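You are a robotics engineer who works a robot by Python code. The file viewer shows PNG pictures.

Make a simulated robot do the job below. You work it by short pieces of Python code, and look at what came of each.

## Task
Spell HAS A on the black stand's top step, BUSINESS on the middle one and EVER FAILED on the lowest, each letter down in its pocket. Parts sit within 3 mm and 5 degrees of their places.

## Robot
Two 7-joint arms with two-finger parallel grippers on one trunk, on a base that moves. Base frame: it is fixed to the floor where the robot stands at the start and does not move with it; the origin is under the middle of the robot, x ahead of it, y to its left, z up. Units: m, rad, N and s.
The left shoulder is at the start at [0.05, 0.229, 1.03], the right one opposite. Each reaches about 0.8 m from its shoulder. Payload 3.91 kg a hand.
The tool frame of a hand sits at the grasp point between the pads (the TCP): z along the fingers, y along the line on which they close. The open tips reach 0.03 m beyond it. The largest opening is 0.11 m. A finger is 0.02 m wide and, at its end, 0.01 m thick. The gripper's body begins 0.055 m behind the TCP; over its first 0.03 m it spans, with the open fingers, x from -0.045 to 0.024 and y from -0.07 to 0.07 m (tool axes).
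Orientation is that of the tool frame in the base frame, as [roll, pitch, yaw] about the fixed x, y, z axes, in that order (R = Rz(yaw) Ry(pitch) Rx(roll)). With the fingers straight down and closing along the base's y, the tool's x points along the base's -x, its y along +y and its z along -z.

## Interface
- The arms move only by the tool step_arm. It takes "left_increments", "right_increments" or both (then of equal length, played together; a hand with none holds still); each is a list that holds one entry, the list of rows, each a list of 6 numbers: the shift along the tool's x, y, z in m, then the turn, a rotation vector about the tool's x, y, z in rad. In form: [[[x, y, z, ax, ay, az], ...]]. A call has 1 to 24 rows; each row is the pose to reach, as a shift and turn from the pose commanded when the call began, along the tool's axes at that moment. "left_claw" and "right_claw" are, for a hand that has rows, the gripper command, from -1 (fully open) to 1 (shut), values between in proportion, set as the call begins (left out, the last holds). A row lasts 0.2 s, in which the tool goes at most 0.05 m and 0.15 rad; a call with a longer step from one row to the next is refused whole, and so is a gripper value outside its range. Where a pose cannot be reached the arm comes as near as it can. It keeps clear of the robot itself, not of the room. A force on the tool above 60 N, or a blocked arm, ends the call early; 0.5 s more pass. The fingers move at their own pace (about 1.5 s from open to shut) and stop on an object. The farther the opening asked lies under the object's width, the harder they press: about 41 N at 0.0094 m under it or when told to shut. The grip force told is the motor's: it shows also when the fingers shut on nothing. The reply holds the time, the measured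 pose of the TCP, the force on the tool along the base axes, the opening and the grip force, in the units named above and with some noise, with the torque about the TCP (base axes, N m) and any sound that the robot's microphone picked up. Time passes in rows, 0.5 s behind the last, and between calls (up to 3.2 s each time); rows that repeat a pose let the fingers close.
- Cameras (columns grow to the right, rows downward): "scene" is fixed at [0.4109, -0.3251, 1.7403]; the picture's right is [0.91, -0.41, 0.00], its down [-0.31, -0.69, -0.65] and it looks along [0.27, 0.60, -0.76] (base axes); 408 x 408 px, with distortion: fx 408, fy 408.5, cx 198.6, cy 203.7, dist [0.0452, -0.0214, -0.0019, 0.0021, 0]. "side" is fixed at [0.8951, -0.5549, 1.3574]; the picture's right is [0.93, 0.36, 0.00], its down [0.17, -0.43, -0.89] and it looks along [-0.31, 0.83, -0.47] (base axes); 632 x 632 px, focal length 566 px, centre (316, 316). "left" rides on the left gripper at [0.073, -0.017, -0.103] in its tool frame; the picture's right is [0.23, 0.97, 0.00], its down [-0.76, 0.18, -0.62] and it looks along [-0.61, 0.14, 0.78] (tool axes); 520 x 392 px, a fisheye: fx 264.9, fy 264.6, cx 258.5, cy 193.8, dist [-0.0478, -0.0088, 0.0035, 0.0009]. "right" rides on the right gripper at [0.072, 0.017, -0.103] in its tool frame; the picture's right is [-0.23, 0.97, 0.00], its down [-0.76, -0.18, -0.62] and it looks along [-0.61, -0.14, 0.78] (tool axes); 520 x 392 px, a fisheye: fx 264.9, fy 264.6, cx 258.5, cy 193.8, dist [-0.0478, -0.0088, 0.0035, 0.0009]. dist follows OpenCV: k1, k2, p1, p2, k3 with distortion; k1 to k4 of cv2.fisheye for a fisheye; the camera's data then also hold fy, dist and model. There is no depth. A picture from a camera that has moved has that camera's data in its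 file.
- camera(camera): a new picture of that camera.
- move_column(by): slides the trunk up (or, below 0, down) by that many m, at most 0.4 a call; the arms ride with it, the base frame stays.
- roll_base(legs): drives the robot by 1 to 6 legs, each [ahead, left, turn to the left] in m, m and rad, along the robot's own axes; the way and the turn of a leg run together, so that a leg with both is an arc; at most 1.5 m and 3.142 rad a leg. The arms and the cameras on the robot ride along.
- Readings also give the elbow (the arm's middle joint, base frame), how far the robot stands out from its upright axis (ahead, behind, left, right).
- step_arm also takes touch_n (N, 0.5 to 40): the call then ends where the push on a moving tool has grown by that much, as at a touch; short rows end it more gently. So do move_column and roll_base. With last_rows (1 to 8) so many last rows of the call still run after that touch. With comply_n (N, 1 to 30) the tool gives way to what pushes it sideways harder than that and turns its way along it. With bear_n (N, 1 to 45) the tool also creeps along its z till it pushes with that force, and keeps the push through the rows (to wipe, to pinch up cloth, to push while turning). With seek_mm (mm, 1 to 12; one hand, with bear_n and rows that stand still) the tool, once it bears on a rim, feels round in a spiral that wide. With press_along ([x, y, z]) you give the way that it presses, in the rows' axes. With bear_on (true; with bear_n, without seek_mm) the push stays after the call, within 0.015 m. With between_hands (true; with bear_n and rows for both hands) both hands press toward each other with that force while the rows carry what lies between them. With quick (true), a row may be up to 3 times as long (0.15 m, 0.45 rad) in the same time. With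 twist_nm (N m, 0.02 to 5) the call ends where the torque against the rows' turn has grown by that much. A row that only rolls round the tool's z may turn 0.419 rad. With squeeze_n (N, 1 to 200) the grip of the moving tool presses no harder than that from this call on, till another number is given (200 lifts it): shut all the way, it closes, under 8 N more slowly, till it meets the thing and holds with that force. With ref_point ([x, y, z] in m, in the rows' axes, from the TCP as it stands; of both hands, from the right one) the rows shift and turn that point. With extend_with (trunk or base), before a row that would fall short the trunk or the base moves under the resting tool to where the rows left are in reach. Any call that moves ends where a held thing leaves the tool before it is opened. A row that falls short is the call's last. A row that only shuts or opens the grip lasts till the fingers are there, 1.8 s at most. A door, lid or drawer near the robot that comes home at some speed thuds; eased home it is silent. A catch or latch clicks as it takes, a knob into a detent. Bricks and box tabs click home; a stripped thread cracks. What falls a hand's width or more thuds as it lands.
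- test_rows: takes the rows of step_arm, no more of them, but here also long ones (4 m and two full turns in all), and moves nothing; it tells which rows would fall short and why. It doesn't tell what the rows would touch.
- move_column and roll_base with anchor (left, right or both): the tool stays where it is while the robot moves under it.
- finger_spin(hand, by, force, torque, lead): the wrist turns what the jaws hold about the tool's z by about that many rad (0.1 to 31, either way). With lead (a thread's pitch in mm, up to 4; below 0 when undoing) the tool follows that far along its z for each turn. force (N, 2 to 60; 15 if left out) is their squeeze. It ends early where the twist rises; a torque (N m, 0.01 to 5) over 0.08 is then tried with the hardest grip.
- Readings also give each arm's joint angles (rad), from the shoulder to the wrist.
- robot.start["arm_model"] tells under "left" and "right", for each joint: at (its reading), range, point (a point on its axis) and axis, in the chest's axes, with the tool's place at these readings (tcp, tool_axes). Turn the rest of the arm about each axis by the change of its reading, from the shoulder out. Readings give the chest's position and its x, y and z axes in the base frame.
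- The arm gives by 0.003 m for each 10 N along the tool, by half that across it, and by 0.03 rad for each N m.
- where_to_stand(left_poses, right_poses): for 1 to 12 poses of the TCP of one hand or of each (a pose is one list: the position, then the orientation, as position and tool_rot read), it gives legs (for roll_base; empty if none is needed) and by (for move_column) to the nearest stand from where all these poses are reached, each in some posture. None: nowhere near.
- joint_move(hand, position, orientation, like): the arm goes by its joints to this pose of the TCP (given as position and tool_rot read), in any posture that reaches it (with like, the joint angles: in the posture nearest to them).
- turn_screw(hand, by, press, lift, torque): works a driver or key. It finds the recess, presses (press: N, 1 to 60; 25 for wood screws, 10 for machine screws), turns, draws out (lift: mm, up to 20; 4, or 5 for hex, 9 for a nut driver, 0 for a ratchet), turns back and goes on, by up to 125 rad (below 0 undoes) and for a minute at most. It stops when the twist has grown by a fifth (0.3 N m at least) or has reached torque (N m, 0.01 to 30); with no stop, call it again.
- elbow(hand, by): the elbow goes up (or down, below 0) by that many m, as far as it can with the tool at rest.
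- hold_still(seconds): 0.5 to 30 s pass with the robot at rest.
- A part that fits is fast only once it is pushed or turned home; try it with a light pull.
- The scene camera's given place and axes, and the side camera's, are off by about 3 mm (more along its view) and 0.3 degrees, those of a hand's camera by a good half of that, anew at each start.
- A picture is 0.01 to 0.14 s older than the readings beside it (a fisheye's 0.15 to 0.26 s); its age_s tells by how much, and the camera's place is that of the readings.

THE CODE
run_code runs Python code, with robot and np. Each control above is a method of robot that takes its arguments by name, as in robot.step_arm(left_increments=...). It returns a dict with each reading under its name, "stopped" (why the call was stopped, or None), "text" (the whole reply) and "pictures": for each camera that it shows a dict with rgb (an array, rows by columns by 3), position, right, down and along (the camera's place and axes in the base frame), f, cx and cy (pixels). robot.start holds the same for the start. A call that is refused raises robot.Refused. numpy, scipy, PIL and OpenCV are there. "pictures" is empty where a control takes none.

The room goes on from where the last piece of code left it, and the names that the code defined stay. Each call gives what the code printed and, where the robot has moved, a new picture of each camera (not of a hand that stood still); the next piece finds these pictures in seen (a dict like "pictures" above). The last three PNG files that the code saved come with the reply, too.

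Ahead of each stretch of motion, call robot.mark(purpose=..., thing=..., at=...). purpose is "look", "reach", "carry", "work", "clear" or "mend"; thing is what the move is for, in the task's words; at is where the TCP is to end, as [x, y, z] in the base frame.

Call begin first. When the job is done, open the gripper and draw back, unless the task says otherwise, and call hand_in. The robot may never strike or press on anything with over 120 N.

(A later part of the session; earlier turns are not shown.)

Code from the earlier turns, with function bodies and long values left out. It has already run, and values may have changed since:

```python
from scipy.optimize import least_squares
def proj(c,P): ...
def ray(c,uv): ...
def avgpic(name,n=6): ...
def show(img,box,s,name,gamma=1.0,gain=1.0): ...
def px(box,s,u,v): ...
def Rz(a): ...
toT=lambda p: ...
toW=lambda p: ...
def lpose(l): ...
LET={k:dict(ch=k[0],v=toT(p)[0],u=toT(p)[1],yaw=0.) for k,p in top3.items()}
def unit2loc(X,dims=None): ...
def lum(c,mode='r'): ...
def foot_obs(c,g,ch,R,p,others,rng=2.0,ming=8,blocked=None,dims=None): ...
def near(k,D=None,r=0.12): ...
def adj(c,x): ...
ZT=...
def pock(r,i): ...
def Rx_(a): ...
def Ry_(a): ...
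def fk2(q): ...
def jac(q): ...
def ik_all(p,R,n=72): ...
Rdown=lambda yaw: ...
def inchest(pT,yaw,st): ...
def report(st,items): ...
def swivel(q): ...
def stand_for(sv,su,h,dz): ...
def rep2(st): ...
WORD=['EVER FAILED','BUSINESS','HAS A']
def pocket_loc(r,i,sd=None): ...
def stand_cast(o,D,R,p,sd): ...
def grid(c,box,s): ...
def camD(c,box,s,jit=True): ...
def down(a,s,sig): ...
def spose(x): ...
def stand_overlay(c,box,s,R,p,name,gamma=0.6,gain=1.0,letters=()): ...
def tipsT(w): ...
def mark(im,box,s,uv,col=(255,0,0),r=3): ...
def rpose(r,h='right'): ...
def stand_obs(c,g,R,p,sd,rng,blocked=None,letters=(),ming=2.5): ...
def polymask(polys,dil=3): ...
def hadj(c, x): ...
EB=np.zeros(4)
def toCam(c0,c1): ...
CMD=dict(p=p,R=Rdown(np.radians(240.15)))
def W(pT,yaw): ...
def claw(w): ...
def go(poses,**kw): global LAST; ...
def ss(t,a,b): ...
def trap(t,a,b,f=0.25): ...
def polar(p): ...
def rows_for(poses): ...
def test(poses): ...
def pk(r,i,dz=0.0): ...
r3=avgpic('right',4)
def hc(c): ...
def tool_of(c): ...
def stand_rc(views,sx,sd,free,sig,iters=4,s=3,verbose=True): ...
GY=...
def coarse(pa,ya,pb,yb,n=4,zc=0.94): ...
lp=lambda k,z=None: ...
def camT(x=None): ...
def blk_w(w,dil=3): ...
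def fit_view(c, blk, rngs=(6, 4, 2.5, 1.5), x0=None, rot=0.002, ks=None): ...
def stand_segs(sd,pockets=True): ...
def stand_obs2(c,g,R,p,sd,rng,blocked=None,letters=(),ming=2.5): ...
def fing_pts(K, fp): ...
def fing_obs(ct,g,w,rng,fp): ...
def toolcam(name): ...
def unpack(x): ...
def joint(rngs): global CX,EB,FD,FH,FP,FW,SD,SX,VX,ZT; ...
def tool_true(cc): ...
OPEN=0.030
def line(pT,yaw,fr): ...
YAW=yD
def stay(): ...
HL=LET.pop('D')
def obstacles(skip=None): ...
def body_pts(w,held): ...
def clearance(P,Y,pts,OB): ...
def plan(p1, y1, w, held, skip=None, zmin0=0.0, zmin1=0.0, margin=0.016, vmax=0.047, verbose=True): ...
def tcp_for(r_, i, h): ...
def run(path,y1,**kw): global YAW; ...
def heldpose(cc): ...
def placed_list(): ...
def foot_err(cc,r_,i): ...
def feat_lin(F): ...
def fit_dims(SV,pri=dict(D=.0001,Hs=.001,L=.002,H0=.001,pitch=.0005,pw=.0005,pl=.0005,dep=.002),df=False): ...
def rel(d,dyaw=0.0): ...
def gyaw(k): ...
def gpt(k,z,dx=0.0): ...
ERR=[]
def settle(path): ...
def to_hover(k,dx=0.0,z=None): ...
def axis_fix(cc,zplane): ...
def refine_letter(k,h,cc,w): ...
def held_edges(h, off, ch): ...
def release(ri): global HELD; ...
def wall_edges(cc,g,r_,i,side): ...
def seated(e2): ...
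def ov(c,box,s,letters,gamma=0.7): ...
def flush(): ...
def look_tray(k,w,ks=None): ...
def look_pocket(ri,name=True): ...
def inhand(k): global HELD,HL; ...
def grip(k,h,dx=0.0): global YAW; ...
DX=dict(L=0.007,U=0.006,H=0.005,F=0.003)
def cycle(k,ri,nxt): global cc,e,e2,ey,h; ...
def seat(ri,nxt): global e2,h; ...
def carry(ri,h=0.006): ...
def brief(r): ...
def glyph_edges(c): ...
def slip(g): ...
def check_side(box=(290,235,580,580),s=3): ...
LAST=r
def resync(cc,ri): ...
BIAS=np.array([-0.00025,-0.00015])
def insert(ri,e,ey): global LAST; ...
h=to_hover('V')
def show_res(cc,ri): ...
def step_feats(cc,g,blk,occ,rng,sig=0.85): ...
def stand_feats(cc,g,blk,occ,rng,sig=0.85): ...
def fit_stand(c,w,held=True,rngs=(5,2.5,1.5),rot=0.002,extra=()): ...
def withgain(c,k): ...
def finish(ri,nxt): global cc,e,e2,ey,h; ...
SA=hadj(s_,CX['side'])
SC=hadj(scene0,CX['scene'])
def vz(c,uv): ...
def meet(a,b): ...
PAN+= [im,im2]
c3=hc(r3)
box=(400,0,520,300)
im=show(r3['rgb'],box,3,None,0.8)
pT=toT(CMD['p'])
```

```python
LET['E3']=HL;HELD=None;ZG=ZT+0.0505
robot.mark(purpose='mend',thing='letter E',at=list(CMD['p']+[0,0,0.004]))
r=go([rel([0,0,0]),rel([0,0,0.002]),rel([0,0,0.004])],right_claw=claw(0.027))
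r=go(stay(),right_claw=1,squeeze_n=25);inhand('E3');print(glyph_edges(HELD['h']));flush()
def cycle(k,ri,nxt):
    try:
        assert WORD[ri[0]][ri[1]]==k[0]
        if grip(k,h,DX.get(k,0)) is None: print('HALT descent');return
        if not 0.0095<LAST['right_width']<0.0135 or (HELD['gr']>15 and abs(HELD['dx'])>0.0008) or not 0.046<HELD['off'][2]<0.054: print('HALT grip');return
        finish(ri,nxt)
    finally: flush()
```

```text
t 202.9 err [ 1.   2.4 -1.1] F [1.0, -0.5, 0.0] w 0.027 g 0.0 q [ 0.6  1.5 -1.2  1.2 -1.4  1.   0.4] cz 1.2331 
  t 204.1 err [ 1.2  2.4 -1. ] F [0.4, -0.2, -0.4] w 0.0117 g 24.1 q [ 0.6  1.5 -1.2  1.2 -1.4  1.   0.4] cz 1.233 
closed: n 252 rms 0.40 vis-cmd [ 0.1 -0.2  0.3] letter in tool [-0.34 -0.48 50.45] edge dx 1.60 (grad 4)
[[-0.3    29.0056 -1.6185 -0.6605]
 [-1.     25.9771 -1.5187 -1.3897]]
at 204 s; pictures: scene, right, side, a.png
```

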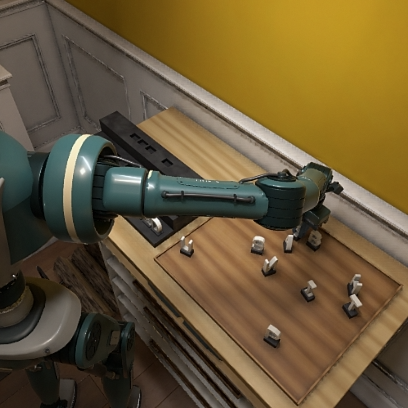

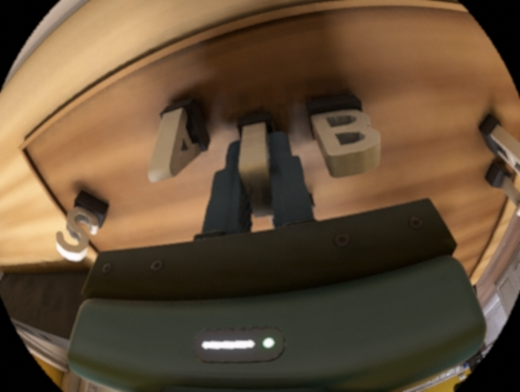

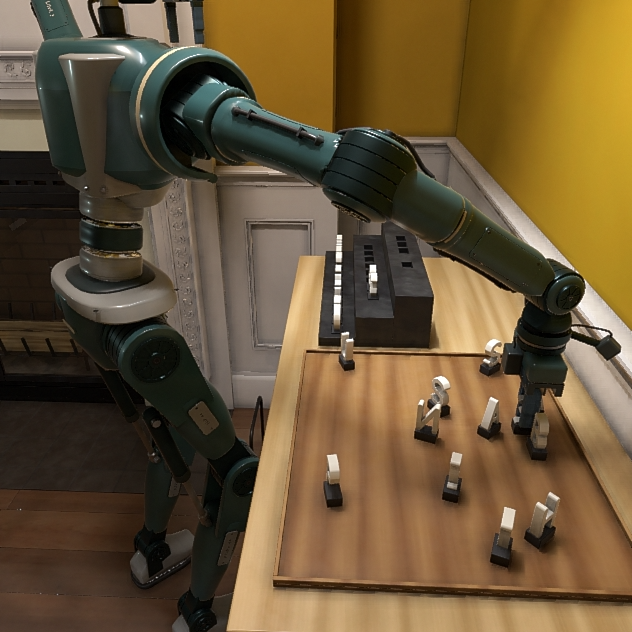

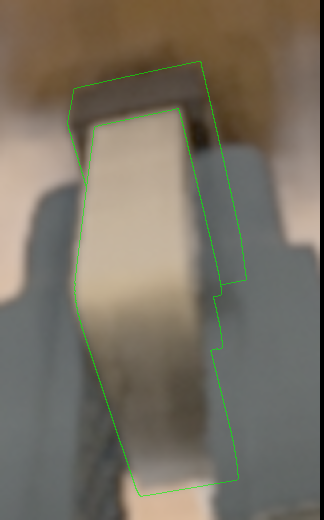

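```python
HELD['off']=np.array([0.0,-0.0002,0.0492]);finish((1,5),'N');flush()
```

```text
plan rows 20 cruise 0.987 turn 94 min clear 0.006 min r 0.354
  t 208.5 err [-0.4  2.8 -0.2] F [-0.5, 0.0, -0.1] w 0.0116 g 24.2 q [ 0.9  0.8 -1.2  1.9 -2.   1.6  0.1] cz 1.2335 
stand fit: n [33, 10, 15] rms 0.40 x [ 0.3  1.4 -0.2 -4.5 -1.8  0.8] sigma mm 0.07 0.08
foot off pocket mm [-0.13  2.85  5.91] yaw 0.0006 tilt [0.0063 0.0011]
slip px [0.1 0. ] grad [29. 26.] [15. 47.] -> x,z mm [-0.1  0.1]
elbow [ 0.758 -0.004  1.107]
  t 211.0 err [  1.3  -0.1 -14.9] F [0.0, 0.2, 0.6] w 0.0116 g 24.0 q [ 0.9  0.8 -1.2  1.9 -2.   1.6  0.1] cz 1.2335 stopped in row 10 (right hand): the force on the t
stand fit: n [28, 9, 11] rms 0.38 x [ 0.1 -0.9 -1.  -2.8 -1.1 -0.3] sigma mm 0.06 0.11
foot off pocket mm [-0.28  0.27 -9.65] yaw 0.0008 tilt [ 0.0011 -0.0006]
  t 211.5 err [ 2.1 -0.9  0.8] F [-1.2, -0.2, -0.5] w 0.0298 g 0.1 q [ 0.9  0.8 -1.2  1.9 -2.   1.6  0.1] cz 1.2335 
plan rows 20 cruise 0.969 turn -110 min clear 0.0049 min r 0.299
  t 216.0 err [ 2.  -1.3 -2.6] F [-0.2, 0.2, 0.0] w 0.0298 g 0.0 q [ 0.7  2.  -1.5  1.9 -1.4  0.7  0.9] cz 1.2346 
hover N n 398 rms 0.44 x [-0.9 -3.6 -0.1  0.3  0.4 -4.8] vis-cmd [ 0.6 -3.5 -0.7] letter in tool [ -1.8  -2.6 100.3]
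at 216 s; pictures: scene, right, side, a.png
```

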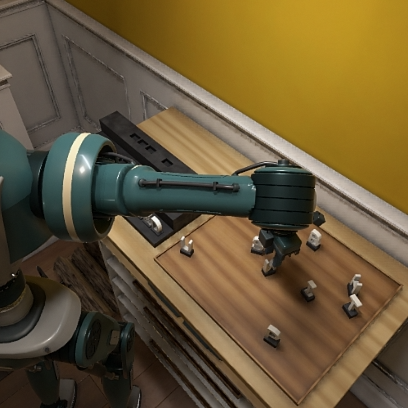

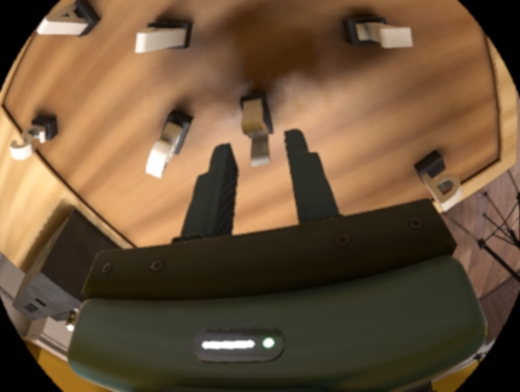

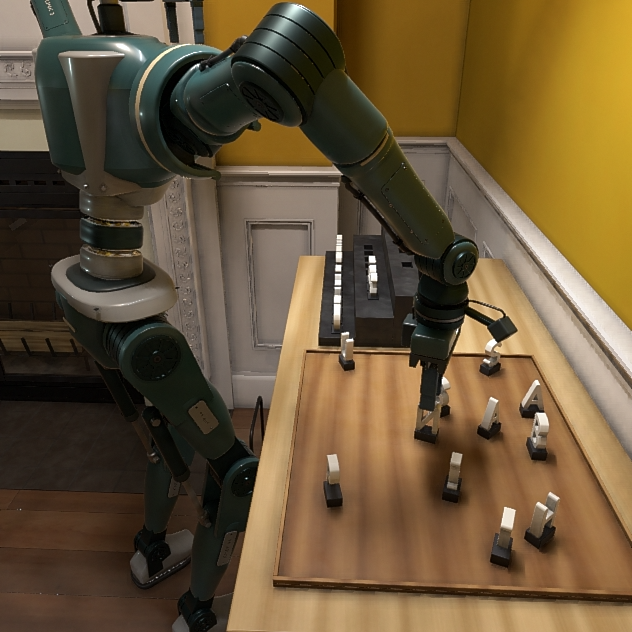

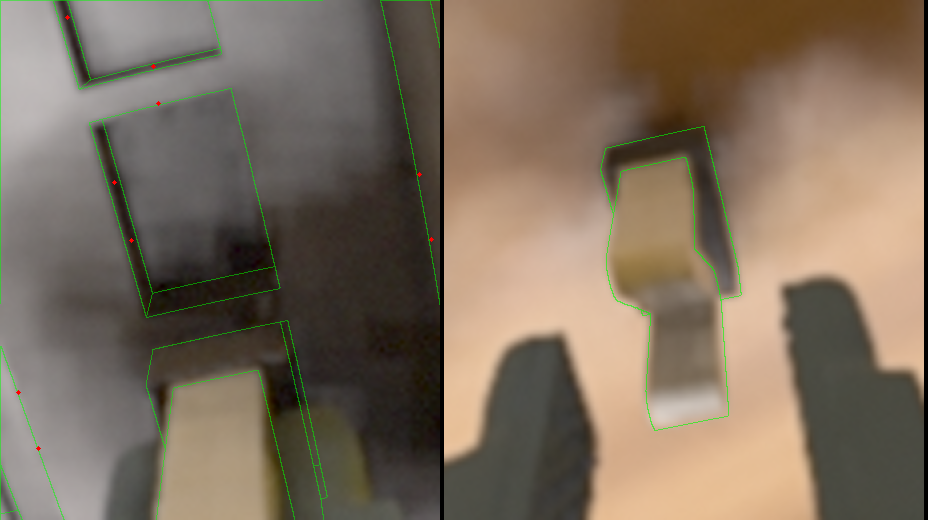

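```python
def to_hover(k,dx=0.0):
    p1=gpt(k,ZT+0.103,dx)+[-0.0003,0.0018,0];p0=toT(CMD['p'])
    path=plan(p1,gyaw(k),OPEN,False,zmin0=p0[2]+0.03,zmin1=p1[2])
    robot.mark(purpose='reach',thing='letter '+k[0],at=list(toW(gpt(k,ZG,dx))))
    r=run(settle(path),gyaw(k))
    if r is None or r['stopped']: return None
    h,cc,p,R=look_tray(k,OPEN);ERR.append((p1-p0,toT(p-CMD['p'])));CMD['p']=p.copy();return h
PRE=np.array([0.0005,-0.0012,0])
cycle('N',(1,4),'I1')
```

```text
refine N 66 [  0.13  -0.03 -16.37]
  t 217.3 err [ 0.7  2.1 -0.7] F [-0.4, -0.1, 0.5] w 0.0298 g 0.1 q [ 0.7  1.9 -1.6  1.8 -1.5  0.6  1. ] cz 1.2317 
  t 218.5 err [ 0.8  2.1 -0.7] F [0.8, -0.7, 0.2] w 0.0116 g 24.6 q [ 0.7  1.9 -1.6  1.8 -1.5  0.6  1. ] cz 1.2317 
closed: n 388 rms 0.45 vis-cmd [ 0.1 -0.1  0.5] letter in tool [-0.09 -0.04 51.03] edge dx 2.14 (grad 3)
plan rows 22 cruise 0.989 turn 111 min clear 0.0058 min r 0.302
  t 223.2 err [1.  2.2 0.6] F [-0.5, -0.4, -0.1] w 0.0116 g 24.7 q [ 1.   0.7 -1.2  1.8 -2.   1.6  0.1] cz 1.2339 
stand fit: n [32, 11, 19] rms 0.39 x [-0.5 -1.1 -0.8 -0.6  0.2  2.5] sigma mm 0.08 0.11
foot off pocket mm [0.1  1.48 7.73] yaw 0.0011 tilt [0.0011 0.0012]
slip px [0.2 0. ] grad [28. 45.] [18. 51.] -> x,z mm [-0.2  0.2]
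elbow [0.754 0.03  1.096]
  t 225.6 err [  0.2  -0.3 -16.1] F [0.7, -0.2, 0.9] w 0.0116 g 25.5 q [ 0.9  0.7 -1.2  1.7 -2.   1.6  0.1] cz 1.2338 stopped in row 9 (right hand): the force on the to
stand fit: n [27, 11, 16] rms 0.41 x [ 0.6 -1.1 -0.1 -0.  -0.6  1.5] sigma mm 0.07 0.12
foot off pocket mm [ -0.38   0.38 -11.  ] yaw 0.0007 tilt [-0.0015  0.0006]
  t 226.2 err [ 1.  -1.8  0.9] F [-0.2, 0.5, -0.3] w 0.0294 g 0.0 q [ 0.9  0.7 -1.2  1.7 -2.   1.6  0.1] cz 1.2338 
plan rows 20 cruise 0.97 turn -18 min clear 0.0048 min r 0.303
  t 230.5 err [ 2.1 -1.2 -1.8] F [0.2, 0.1, 0.5] w 0.0294 g 0.0 q [ 0.9  2.  -1.7  1.5 -1.1  0.8 -1.2] cz 1.2322 
hover I1 n 246 rms 0.40 x [-0.1 -2.4  0.2  0.1  0.4 -2.4] vis-cmd [ 0.1 -1.4 -0.2] letter in tool [ -0.4   0.2 102.8]
at 231 s; pictures: scene, right, side, a.png
```

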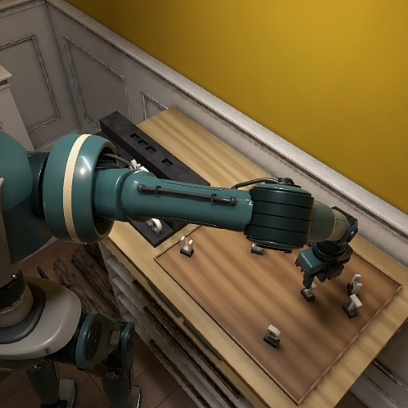

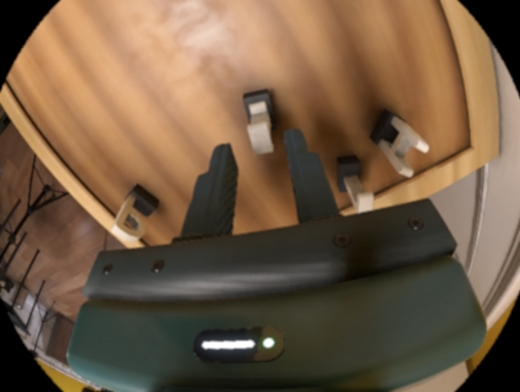

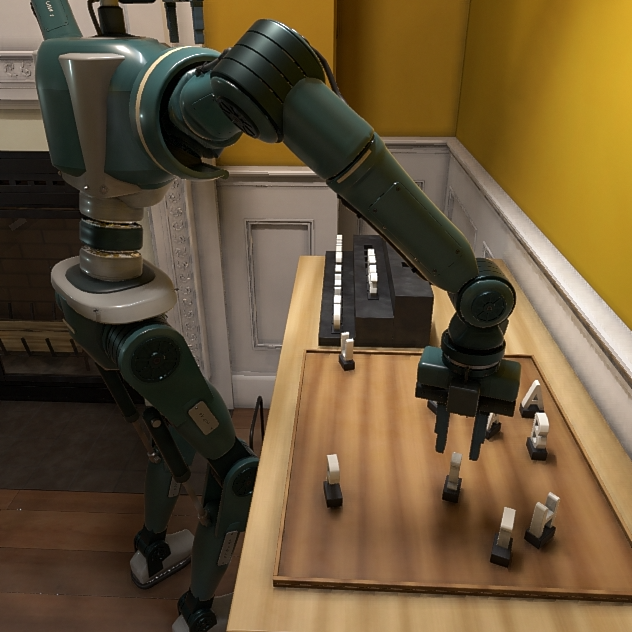

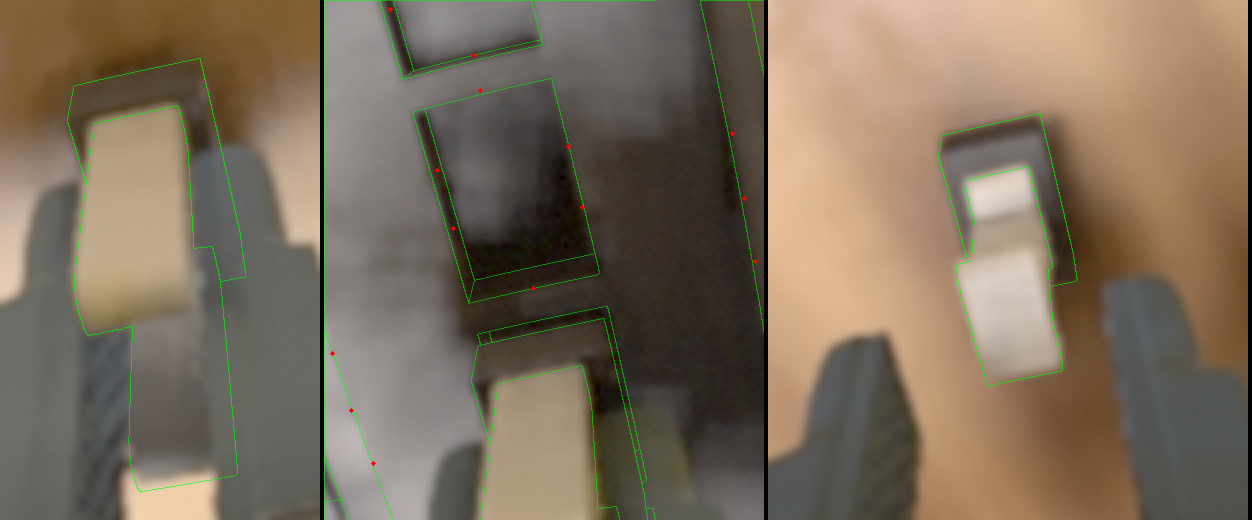

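```python
def inhand(k):
    global HELD,HL
    w=LAST['right_width'];h=avgpic('right',4)
    # prior: the commanded pose, which the picture from above has just fixed
    p0=tool_true(hc(h))[0];x0=np.r_[toT(CMD['p']-p0),0,0,0];c0=adj(hc(h),np.r_[toW(x0[:3]),0,0,0])
    x,n,e,cc=fit_view(c0,blk_w(w),rngs=(4,2.5,1.5),rot=0.001)
    p,R=tool_true(cc);Rl,pl=lpose(LET[k]);o=R.T@(pl-p)
    HELD=dict(k=k,ch=k[0],off=np.array([o[0],-0.0002,o[2]]),h=h);dx,gr=held_edges(h,HELD['off'],k[0])
    print('closed: n',n,'rms %.2f'%e,'vis-cmd',np.round(toT(axis_fix(cc,ZT)-CMD['p'])*1e3,1),'letter in tool',np.round(o*1e3,2),'edge dx %.2f (grad %.0f)'%(dx*1e3,gr),'glyph',glyph_edges(h)[:,0])
    HELD['dx']=dx;HELD['gr']=gr;HELD['n']=n
    if gr>15 and abs(dx)<0.001: HELD['off'][0]+=0.6*(dx+0.0001)
    CMD['p']=axis_fix(cc,ZT);HL=LET.pop(k)
    PAN.append(ov(cc,(220,95,300,225),4,[heldpose(cc)],0.5));return h
cycle('I1',(1,3),'S4')
```

```text
refine I1 68 [-0.02  0.1   8.87]
  t 231.8 err [ 0.2 -0.8  0.6] F [0.6, -0.2, 0.3] w 0.0294 g 0.0 q [ 0.9  1.9 -1.9  1.4 -1.1  0.7 -1.3] cz 1.2322 
  t 233.0 err [-0.  -0.4  0.6] F [0.5, -0.2, 0.0] w 0.0116 g 23.6 q [ 0.9  1.9 -1.9  1.4 -1.1  0.7 -1.3] cz 1.2322 
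closed: n 233 rms 0.34 vis-cmd [-0.1 -0.1  0.4] letter in tool [ 0.09  0.04 50.91] edge dx -0.07 (grad 27) glyph [-0.  -2.5]
plan rows 22 cruise 0.988 turn 17 min clear 0.0058 min r 0.306
  t 237.8 err [0.  0.1 0.6] F [0.5, 1.0, -1.0] w 0.0116 g 23.6 q [ 1.   0.6 -1.2  1.6 -2.   1.7  0.1] cz 1.2335 
stand fit: n [27, 14, 25] rms 0.40 x [ 0.6  0.5 -0.8 -2.9 -0.   3.2] sigma mm 0.06 0.09
foot off pocket mm [0.13 0.46 7.54] yaw 0.0011 tilt [-0.0006 -0.0002]
slip px [-0.6  0.8] grad [34. 12.] [17. 45.] -> x,z mm [ 1.3 -2.1]
elbow [0.75  0.069 1.095]
  t 240.4 err [ -1.1   0.4 -16.9] F [-0.6, -0.6, 1.1] w 0.0116 g 24.0 q [ 1.   0.6 -1.2  1.6 -2.1  1.6  0.1] cz 1.2335 stopped in row 10 (right hand): the force on the t
stand fit: n [28, 12, 20] rms 0.42 x [ 0.1 -0.4 -0.5 -3.4 -0.4  3.8] sigma mm 0.06 0.09
foot off pocket mm [ -0.33  -0.08 -10.72] yaw 0.0015 tilt [-0.0015 -0.0004]
  t 240.9 err [-0.3 -0.8 -0.3] F [0.0, -0.2, 0.4] w 0.0295 g 0.1 q [ 1.   0.6 -1.2  1.6 -2.1  1.6  0.1] cz 1.2335 
plan rows 35 cruise 0.97 turn -229 min clear 0.0049 min r 0.401
  t 245.1 err [ 1.1 -1.6 -0.1] F [-0.1, -0.5, 0.3] w 0.0295 g 0.2 q [ 0.8  1.1 -0.8  1.8 -1.9  1.7  1.8] cz 1.2335 
  t 249.2 err [ 0.5 -1.3 -2.5] F [0.8, 0.1, 0.2] w 0.0295 g 0.0 q [ 0.2  0.9  0.1  1.5 -2.3  1.8  3. ] cz 1.2336 
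hover S4 n 196 rms 0.34 x [-1.2 -3.3  1.6 -0.  -0.1 -0.4] vis-cmd [-2.1 -3.9 -0.7] letter in tool [ -3.1  -0.3 102.3]
at 249 s; pictures: scene, right, side, a.png
```

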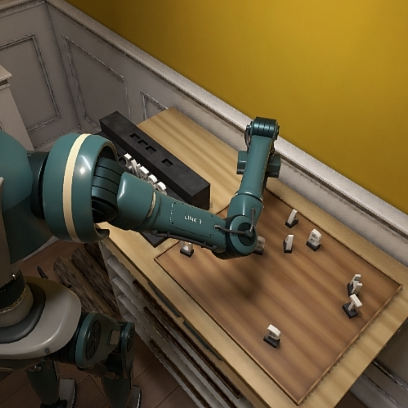

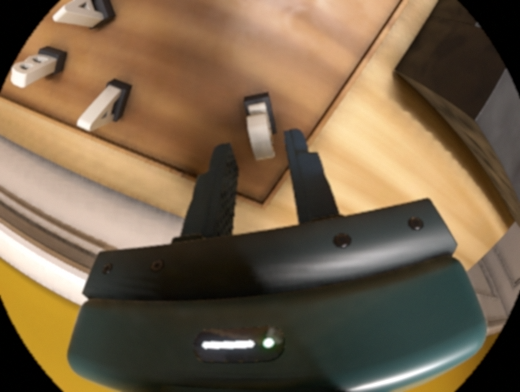

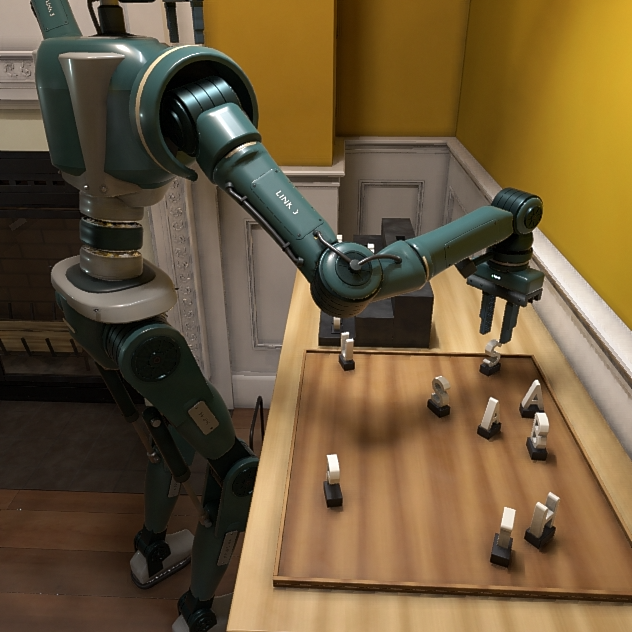

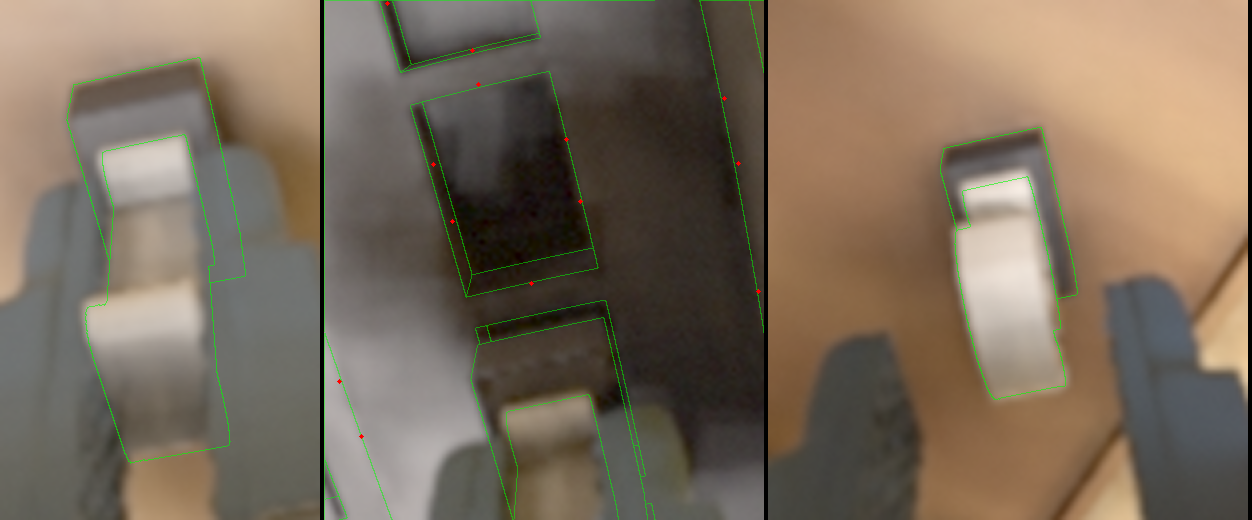

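```python
el=toT(LAST['right_elbow']);tx=test(line(gpt('S4',ZG),gyaw('S4'),[.5,1]));print(el,tx)
if 'every row' in tx and el[2]>1.0: cycle('S4',(1,2),'U')
```

```text
[ 0.6838 -0.1075  1.0431] every row is in reach
refine S4 78 [ 0.05  0.02 -4.64]
  t 250.6 err [ 3.1  2.9 -0.2] F [-0.5, 0.0, 0.2] w 0.0295 g 0.1 q [ 0.2  0.8  0.1  1.3 -2.4  1.7  3. ] cz 1.2336 
  t 251.8 err [ 3.   3.  -0.2] F [0.2, 0.0, -1.4] w 0.0119 g 23.8 q [ 0.2  0.8  0.1  1.3 -2.4  1.7  3. ] cz 1.2336 
closed: n 207 rms 0.52 vis-cmd [-0.7  0.1  2.1] letter in tool [-0.48 -0.55 52.57] edge dx -0.14 (grad 25) glyph [-1.8  1.3]
plan rows 36 cruise 0.99 turn 230 min clear 0.0058 min r 0.412
  t 255.8 err [ 4.7  2.4 -0.6] F [-0.1, -0.3, 0.5] w 0.0119 g 23.9 q [ 0.8  0.9 -0.8  1.8 -1.9  1.8  1.7] cz 1.2336 
  t 259.9 err [ 4.3  2.2 -2.1] F [0.3, 0.3, 0.3] w 0.0119 g 24.5 q [ 1.1  0.5 -1.2  1.5 -2.   1.6  0.1] cz 1.2335 
stand fit: n [24, 10, 17] rms 0.33 x [-1.1  1.1 -0.1 -5.6 -0.3  2.9] sigma mm 0.08 0.11
foot off pocket mm [3.66 1.9  5.28] yaw 0.0005 tilt [0.0003 0.0058]
slip px [-0.4 -0.7] grad [42. 14.] [27.  4.] -> x,z mm [0.  0.5]
elbow [0.746 0.109 1.104]
  t 262.7 err [ -0.2  -0.8 -18. ] F [0.1, -0.1, 0.6] w 0.0119 g 24.0 q [ 1.1  0.5 -1.2  1.5 -2.   1.6  0.1] cz 1.2334 stopped in row 11 (right hand): the force on the t
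stand fit: n [27, 8, 13] rms 0.46 x [ 0.4  1.3 -1.5 -4.9  0.4  2.5] sigma mm 0.06 0.12
foot off pocket mm [ -0.39  -0.49 -12.25] yaw 0.0012 tilt [0.0004 0.0064]
  t 263.2 err [1.2 0.5 0.5] F [0.1, 0.5, -0.8] w 0.0296 g 0.1 q [ 1.1  0.5 -1.2  1.4 -2.   1.6  0.1] cz 1.2335 
plan rows 15 cruise 0.97 turn 17 min clear 0.0048 min r 0.211
  t 266.7 err [ 0.6  0.6 -0.8] F [-0.4, 0.4, 0.3] w 0.0296 g 0.1 q [ 0.6  1.7 -1.3  2.4 -2.1  1.1 -0.3] cz 1.2335 
hover U n 57 rms 0.40 x [-0.4 -0.9  1.1 -0.  -0.  -0. ] vis-cmd [0.2 0.4 2.3] letter in tool [ -8.3  -0.8 105.3]
at 267 s; pictures: scene, right, side, a.png
```

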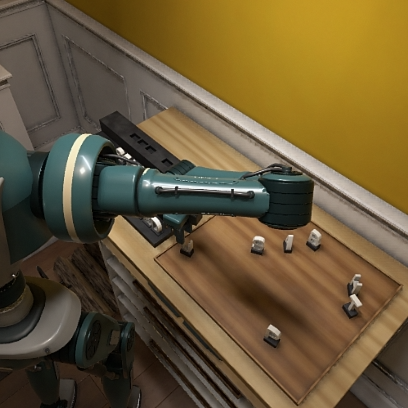

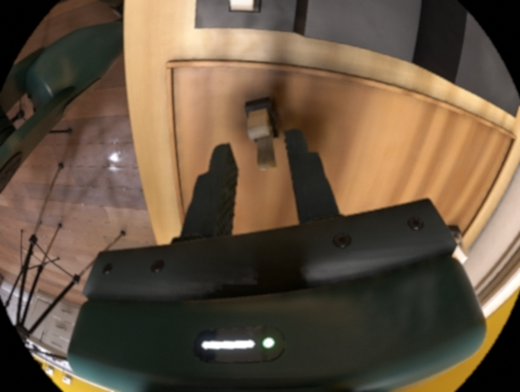

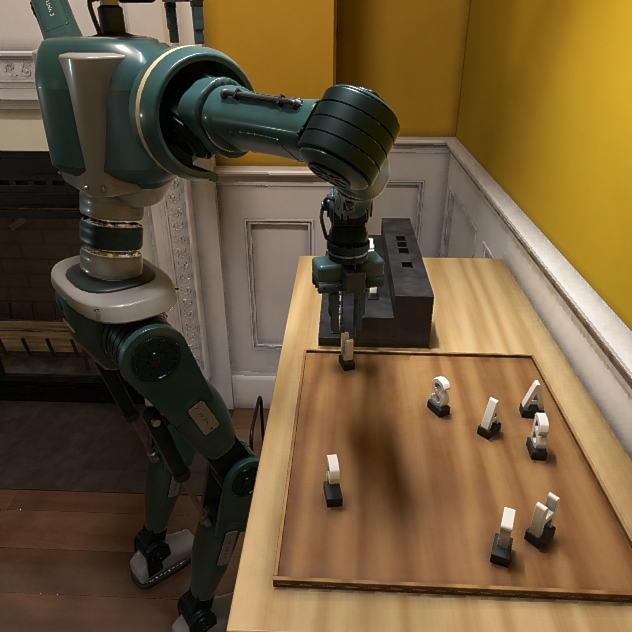

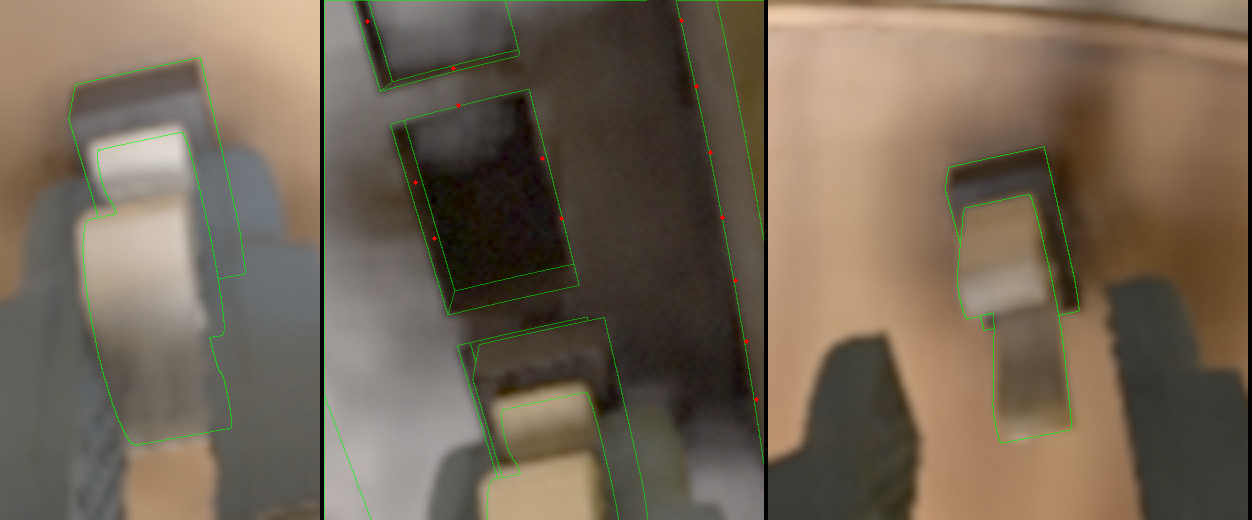

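```python
ccs,F=fit_stand(h,OPEN,held=False);ps_=tool_true(ccs)[0];print(toT(ps_),toT(CMD['p']),toT(LAST['right_position']),toT(tool_of(h)[0]))
def fit_view(c,blk,rngs=(6,4,2.5,1.5),x0=None,rot=0.002,ks=None):
    x=np.zeros(6) if x0 is None else np.array(x0,float);g=lum(c);ks=ks or list(LET)
    cam=lambda x:adj(c,np.r_[toW(x[:3]),toW(x[3:])]);zp=ZPRI[0]
    for rng in rngs:
        cc=cam(x);Ps=[];Ns=[];Us=[]
        for k in ks:
            R,p=lpose(LET[k]);uv=proj(cc,p)[0]
            if not(8<uv[0]<512 and 8<uv[1]<260) or np.linalg.norm(p-cc['position'])>0.42: continue
            try: X,N,uv=foot_obs(cc,g,LET[k]['ch'],R,p,near(k),rng,ming=5,blocked=blk)
            except IndexError: continue
            if len(X): Ps.append(unit2loc(X)@R.T+p);Ns.append(N);Us.append(uv)
        if not Ps: return x,0,9,cc
        P,N,U=map(np.concatenate,(Ps,Ns,Us))
        f=lambda x:np.r_[((proj(cam(x),P)-U)*N).sum(1)+EB[2],x/np.array([.005,.005,.005]+[rot]*3),0 if zp is None else (tool_true(cam(x))[0][2]-zp)/0.00015]
        sol=least_squares(f,x,loss='soft_l1',f_scale=0.3,x_scale=1e-3);x=sol.x
    return x,len(P),np.std(sol.fun[:-7]),cam(x)
ZPRI=[None]
def grip(k,h,dx=0.0,zh=None):
    global YAW
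    ZPRI[0]=zh
    x,n,e,cc=fit_view(hc(h),blk_w(OPEN),rngs=(5,3,1.5),rot=0.001);refine_letter(k,h,cc,OPEN)
    CMD['p']=axis_fix(cc,ZT+0.01)-[0,0,0.0005];y=gyaw(k);ZPRI[0]=None
    r=go(line(gpt(k,ZG,dx),y,[(.7,.15),(1,.45),(1,.78),(1,.95),(1,1)]));YAW=y
    if r['stopped'] or abs(r['right_wrist_force'][2])>4: return
    r=go(stay(),right_claw=1,squeeze_n=25)
    ZPRI[0]=None if zh is None else ZG+0.0003
    o=inhand(k);ZPRI[0]=None;return o
def cycle(k,ri,nxt,zh=None):
    try:
        assert WORD[ri[0]][ri[1]]==k[0]
        if grip(k,h,DX.get(k,0),zh) is None: print('HALT descent');return
        if not 0.0095<LAST['right_width']<0.0135 or (HELD['gr']>15 and abs(HELD['dx'])>0.0008) or not 0.046<HELD['off'][2]<0.054: print('HALT grip');return
        finish(ri,nxt)
    finally: flush()
zh=np.median([ps_[2],CMD['p'][2],tool_of(h)[0][2]]);print(zh)
cycle('U',(1,1),'B',zh)
```

```text
stand fit: n [48, 0, 0] rms 0.22 x [-1.4  0.5 -2.3 -0.8 -1.8 -0.4] sigma mm 0.15 0.08
[0.6853 0.0584 0.9074] [0.6861 0.0571 0.9108] [0.6865 0.0573 0.9076] [0.6865 0.058  0.9096]
0.909648551786
refine U 62 [ 0.06 -0.    9.52]
  t 268.2 err [ 0.7 -2.2 -2.5] F [-0.1, -0.4, -1.1] w 0.0296 g 0.0 q [ 0.5  1.6 -1.4  2.3 -2.2  1.  -0.2] cz 1.2335 
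  t 269.2 err [ 0.6 -2.3 -2.6] F [0.8, 0.0, 0.0] w 0.0115 g 25.8 q [ 0.5  1.6 -1.4  2.3 -2.2  1.  -0.2] cz 1.2335 
closed: n 51 rms 0.27 vis-cmd [0.6 0.5 0.3] letter in tool [-6.32 -0.69 50.8 ] edge dx -0.00 (grad 15) glyph [-0.6  4.6]
plan rows 17 cruise 0.988 turn -18 min clear 0.0058 min r 0.212
  t 273.1 err [-0.3 -0.4 -0.6] F [0.2, -0.4, -0.2] w 0.0115 g 25.2 q [ 1.1  0.3 -1.3  1.3 -2.   1.6  0. ] cz 1.2333 
stand fit: n [28, 3, 9] rms 0.52 x [ 0.6 -0.5 -1.7 -2.9  1.4  6. ] sigma mm 0.09 0.18
foot off pocket mm [-0.59 -0.96  5.06] yaw 0.0071 tilt [-0.0004 -0.0004]
slip px [-0.2  0.2] grad [24. 28.] [22. 50.] -> x,z mm [ 0.4 -0.5]
elbow [0.736 0.15  1.109]
  t 276.0 err [  0.   -0.4 -19. ] F [-0.6, -0.7, 0.3] w 0.0115 g 25.3 q [ 1.1  0.3 -1.3  1.3 -2.   1.6  0. ] cz 1.2332 stopped in row 11 (right hand): the force on the t
stand fit: n [16, 1, 4] rms 0.40 x [ 0.9 -0.5 -1.5 -2.1 -1.1  4.5] sigma mm 0.16 0.19
foot off pocket mm [ -0.19  -0.51 -12.6 ] yaw -0.0024 tilt [-0.0007 -0.0008]
  t 276.8 err [ 0.7 -1.1 -0.4] F [-0.1, 0.0, 0.6] w 0.0297 g 0.0 q [ 1.1  0.3 -1.3  1.3 -2.   1.6  0. ] cz 1.2333 
plan rows 21 cruise 0.968 turn -2 min clear 0.005 min r 0.388
  t 281.5 err [ 1.8 -0.8  0.2] F [-0.3, 0.7, 0.1] w 0.0297 g 0.1 q [ 0.7  1.6 -1.2  1.1 -1.3  1.1 -1.3] cz 1.2333 
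hover B n 193 rms 0.39 x [ 0.6 -2.9  0.3 -0.5  0.4 -1.1] vis-cmd [ 1.3 -0.9  0.9] letter in tool [ -0.6  -0.9 103.9]
at 282 s; pictures: scene, right, side, a.png
```

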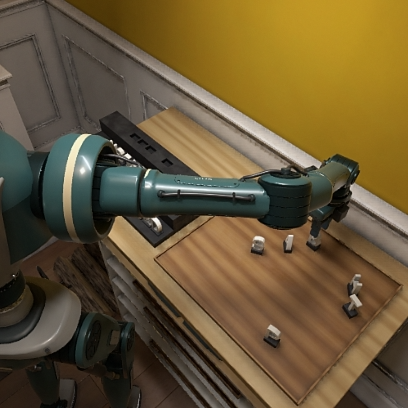

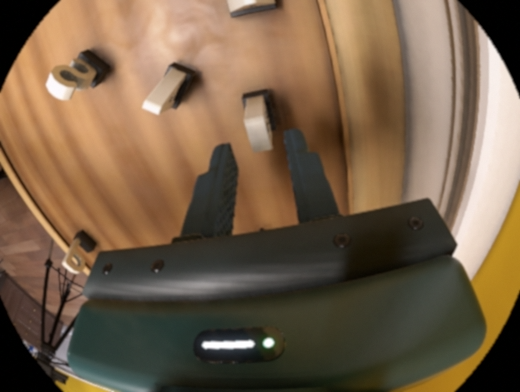

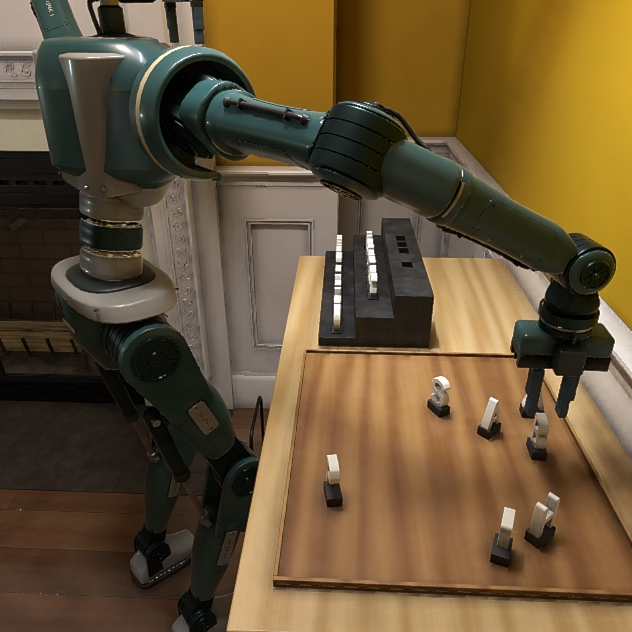

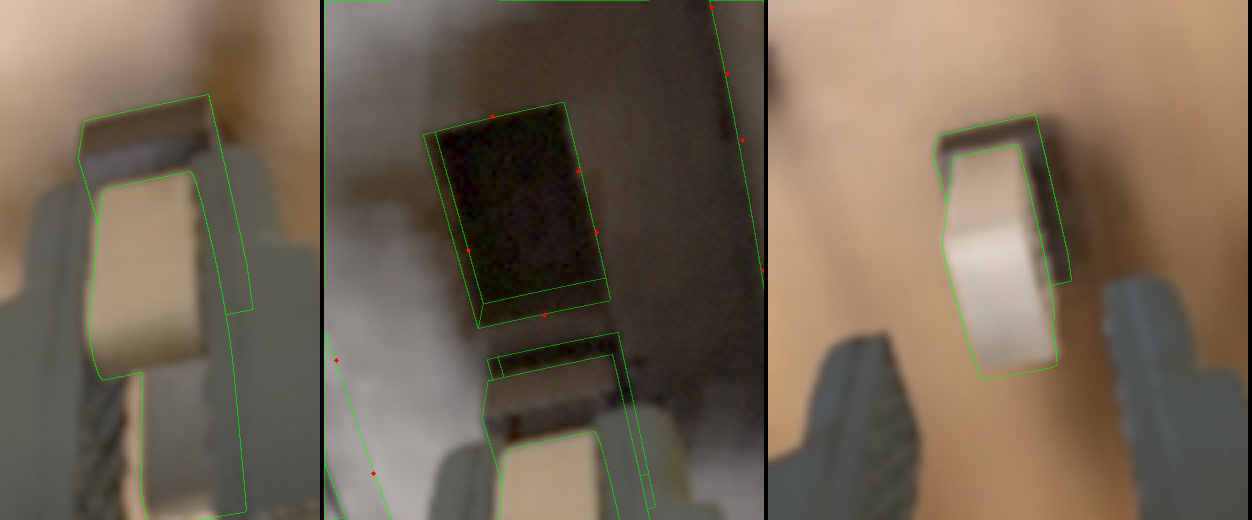

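```python
def insert(ri,e,ey):
    global LAST
    h=e[2];d=(BIAS-e[:2])*0.95;ey=ey*0.6 if abs(ey)>0.007 else 0.0
    zs=[h-0.001,h*0.6,h*0.25,-0.001,-0.004,-0.007,-0.0093,-0.0108,-0.0122,-0.0136,-0.015,-0.0164]
    poses=[rel([d[0],d[1],z-h],-ey) for z in zs];r=go(poses,touch_n=4)
    cc,e2,ey2=look_pocket(ri,None);CMD['R']=poses[-1][1];CMD['p']=axis_fix(cc,pk(*ri)[2]-0.01)
    if r['stopped'] and -0.003<e2[2]<0.002 and np.abs(e2[:2]).max()<0.0018:
        robot.mark(purpose='work',thing='letter '+HELD['ch'],at=list(toW(tcp_for(*ri,-0.011))))
        r=LAST=robot.step_arm(right_increments=[[[0,0,0,0,0,0]]*3],bear_n=6,seek_mm=2)
        print('SEEK',[l for l in r['text'].split('\n') if 'since the first' in l],r['stopped'])
        cc,e2,ey2=look_pocket(ri,None);resync(cc,ri)
    return r,e2
GY['A3']=176.3
cycle('B',(1,0),'A3')
```

```text
refine B 57 [-0.16 -0.1  -6.06]
  t 282.9 err [ 1.1 -0.5 -0.8] F [0.3, -0.6, 0.0] w 0.0297 g 0.0 q [ 0.6  1.5 -1.3  1.  -1.2  1.  -1.4] cz 1.2333 
  t 284.1 err [ 1.1 -0.6 -0.8] F [0.0, 0.3, 0.1] w 0.0117 g 24.9 q [ 0.6  1.5 -1.3  1.  -1.2  1.  -1.4] cz 1.2333 
closed: n 171 rms 0.43 vis-cmd [ 0.   0.3 -0. ] letter in tool [-0.29 -0.02 50.46] edge dx -0.07 (grad 33) glyph [-1.  -2.9]
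plan rows 23 cruise 0.988 turn 3 min clear 0.0058 min r 0.394
  t 289.1 err [0.  0.7 0.2] F [-0.3, 0.3, -0.8] w 0.0117 g 25.0 q [ 1.2  0.2 -1.2  1.1 -2.   1.6 -0. ] cz 1.2321 
stand fit: n [34, 0, 0] rms 0.38 x [-1.  -1.2 -0.5 -1.1 -0.4  3.3] sigma mm 0.10 0.21
foot off pocket mm [-0.87 -0.66  6.24] yaw 0.0058 tilt [ 0.0004 -0.0029]
slip px [0.1 4. ] grad [27. 12.] [17. 20.] -> x,z mm [ 2.3 -5.7]
elbow [0.719 0.184 1.116]
  t 291.9 err [ -0.5   0.7 -17.4] F [0.5, -0.6, 0.0] w 0.0117 g 25.3 q [ 1.1  0.2 -1.3  1.1 -2.   1.5 -0. ] cz 1.2321 stopped in row 11 (right hand): the force on the t
stand fit: n [25, 0, 0] rms 0.21 x [-1.4 -1.6 -1.9 -1.5 -2.8 -0.5] sigma mm 0.11 0.15
foot off pocket mm [  0.1   -1.11 -11.93] yaw 0.0025 tilt [-0.002  -0.0014]
  t 292.4 err [1.2 0.8 0.4] F [-0.8, -0.1, -0.9] w 0.0299 g 0.0 q [ 1.1  0.2 -1.3  1.1 -2.   1.5 -0. ] cz 1.2321 
plan rows 20 cruise 0.968 turn 85 min clear 0.0047 min r 0.419
  t 296.7 err [ 0.6  0.7 -0.3] F [0.3, -0.6, 0.2] w 0.0299 g 0.2 q [ 0.8  1.5 -1.2  1.2 -1.5  1.2 -2.6] cz 1.2321 
hover A3 n 232 rms 0.42 x [-0.3 -3.2  2.6  0.1 -0.1 -4.4] vis-cmd [-2.  -0.5  2.2] letter in tool [ -2.   -1.3 105.2]
at 297 s; pictures: scene, right, side, a.png
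```

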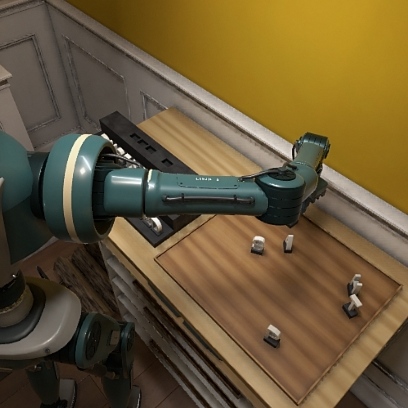

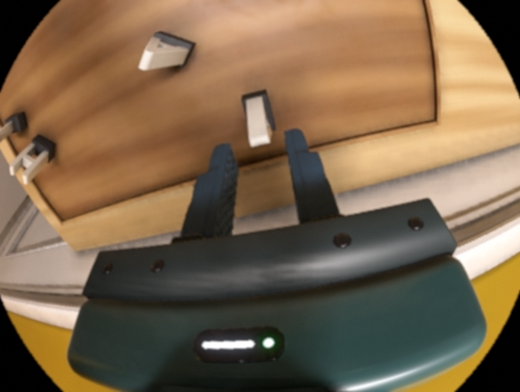

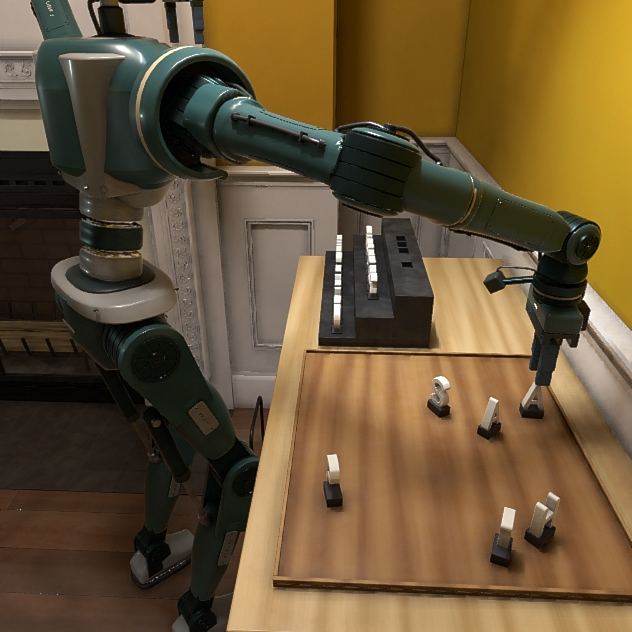

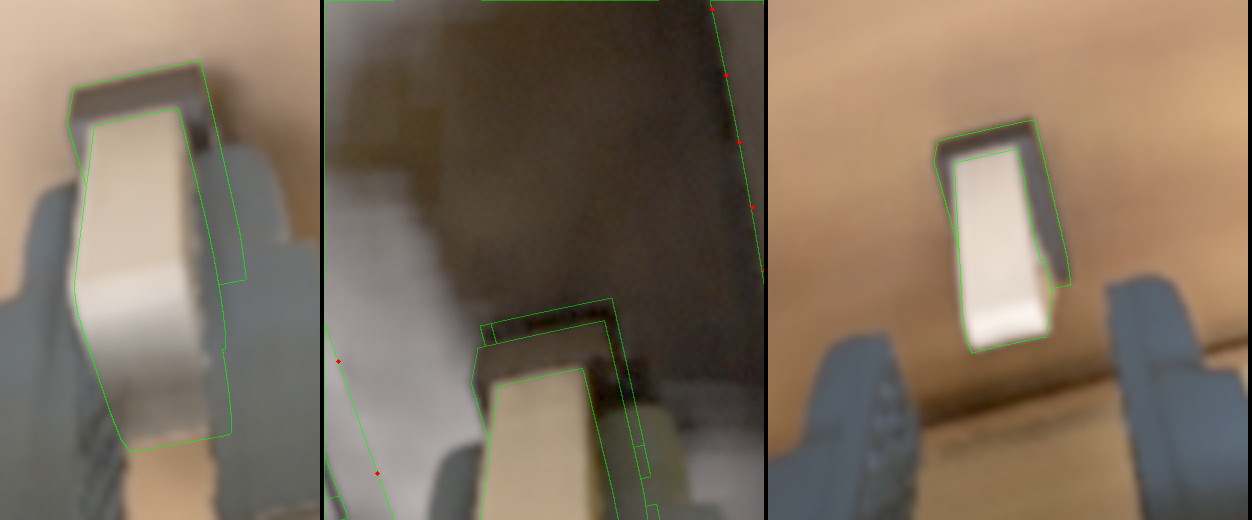

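```python
def zhover():
    z=[CMD['p'][2],LAST['right_position'][2]+0.0007,tool_of(h)[0][2]];print('z',np.round(z,4));return 0.5*z[0]+0.25*(z[1]+z[2])
cycle('A3',(2,4),'S3',zhover())
```

```text
z [0.9106 0.9088 0.908 ]
refine A3 77 [-0.57  0.22 31.02]
  t 298.0 err [ 2.1  0.9 -1.3] F [0.3, 0.0, 0.1] w 0.0299 g 0.1 q [ 0.8  1.4 -1.2  1.1 -1.5  1.1 -2.7] cz 1.2321 
  t 299.2 err [ 2.   1.  -1.3] F [1.1, 0.4, -1.2] w 0.0117 g 23.9 q [ 0.8  1.4 -1.2  1.1 -1.5  1.1 -2.7] cz 1.2321 
closed: n 197 rms 0.36 vis-cmd [-0.3  0.5 -0.3] letter in tool [-0.35 -0.45 50.22] edge dx -0.00 (grad 31) glyph [-0.6  1.6]
plan rows 18 cruise 0.989 turn -87 min clear 0.006 min r 0.405
  t 303.2 err [ 4.3 -0.  -1.8] F [-0.9, 0.7, 0.2] w 0.0117 g 23.4 q [ 1.   0.9 -1.1  1.7 -1.9  1.6 -0.1] cz 1.2355 
stand fit: n [15, 3, 0] rms 0.50 x [-0.8 -1.4  0.  -0.1  0.   1.5] sigma mm 0.09 0.12
foot off pocket mm [2.62 0.46 5.59] yaw 0.0028 tilt [-0.0007 -0.0013]
slip px [-0.1 -2.9] grad [42. 10.] [24. 22.] -> x,z mm [-1.7  4.2]
elbow [ 0.768 -0.029  1.142]
  t 306.0 err [ -0.    0.1 -17.8] F [-0.2, -0.3, -0.8] w 0.0117 g 23.7 q [ 1.   0.9 -1.1  1.7 -1.9  1.6 -0.1] cz 1.2355 stopped in row 11 (right hand): the force on the t
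stand fit: n [13, 3, 0] rms 0.37 x [-1.  -0.4 -2.7 -0.1  0.   1. ] sigma mm 0.08 0.11
foot off pocket mm [ -0.32  -0.69 -11.78] yaw 0.0053 tilt [-0.0026 -0.002 ]
  t 306.6 err [ 0.8 -0.4 -0. ] F [0.3, 0.2, -1.2] w 0.0297 g 0.1 q [ 1.   0.9 -1.1  1.7 -1.9  1.6 -0.1] cz 1.2355 
plan rows 15 cruise 1.013 turn 28 min clear 0.0049 min r 0.348
  t 310.1 err [ 1.5 -1.4 -0.4] F [0.8, 0.4, 0.7] w 0.0297 g 0.1 q [ 0.8  1.8 -1.5  1.9 -1.6  0.9 -1.3] cz 1.2399 
hover S3 n 117 rms 0.30 x [ 0.  -1.6  0.5 -0.1  0.1 -0.6] vis-cmd [ 0.2 -1.2 -0.3] letter in tool [ -1.3  -0.4 102.7]
at 310 s; pictures: scene, right, side, a.png
```

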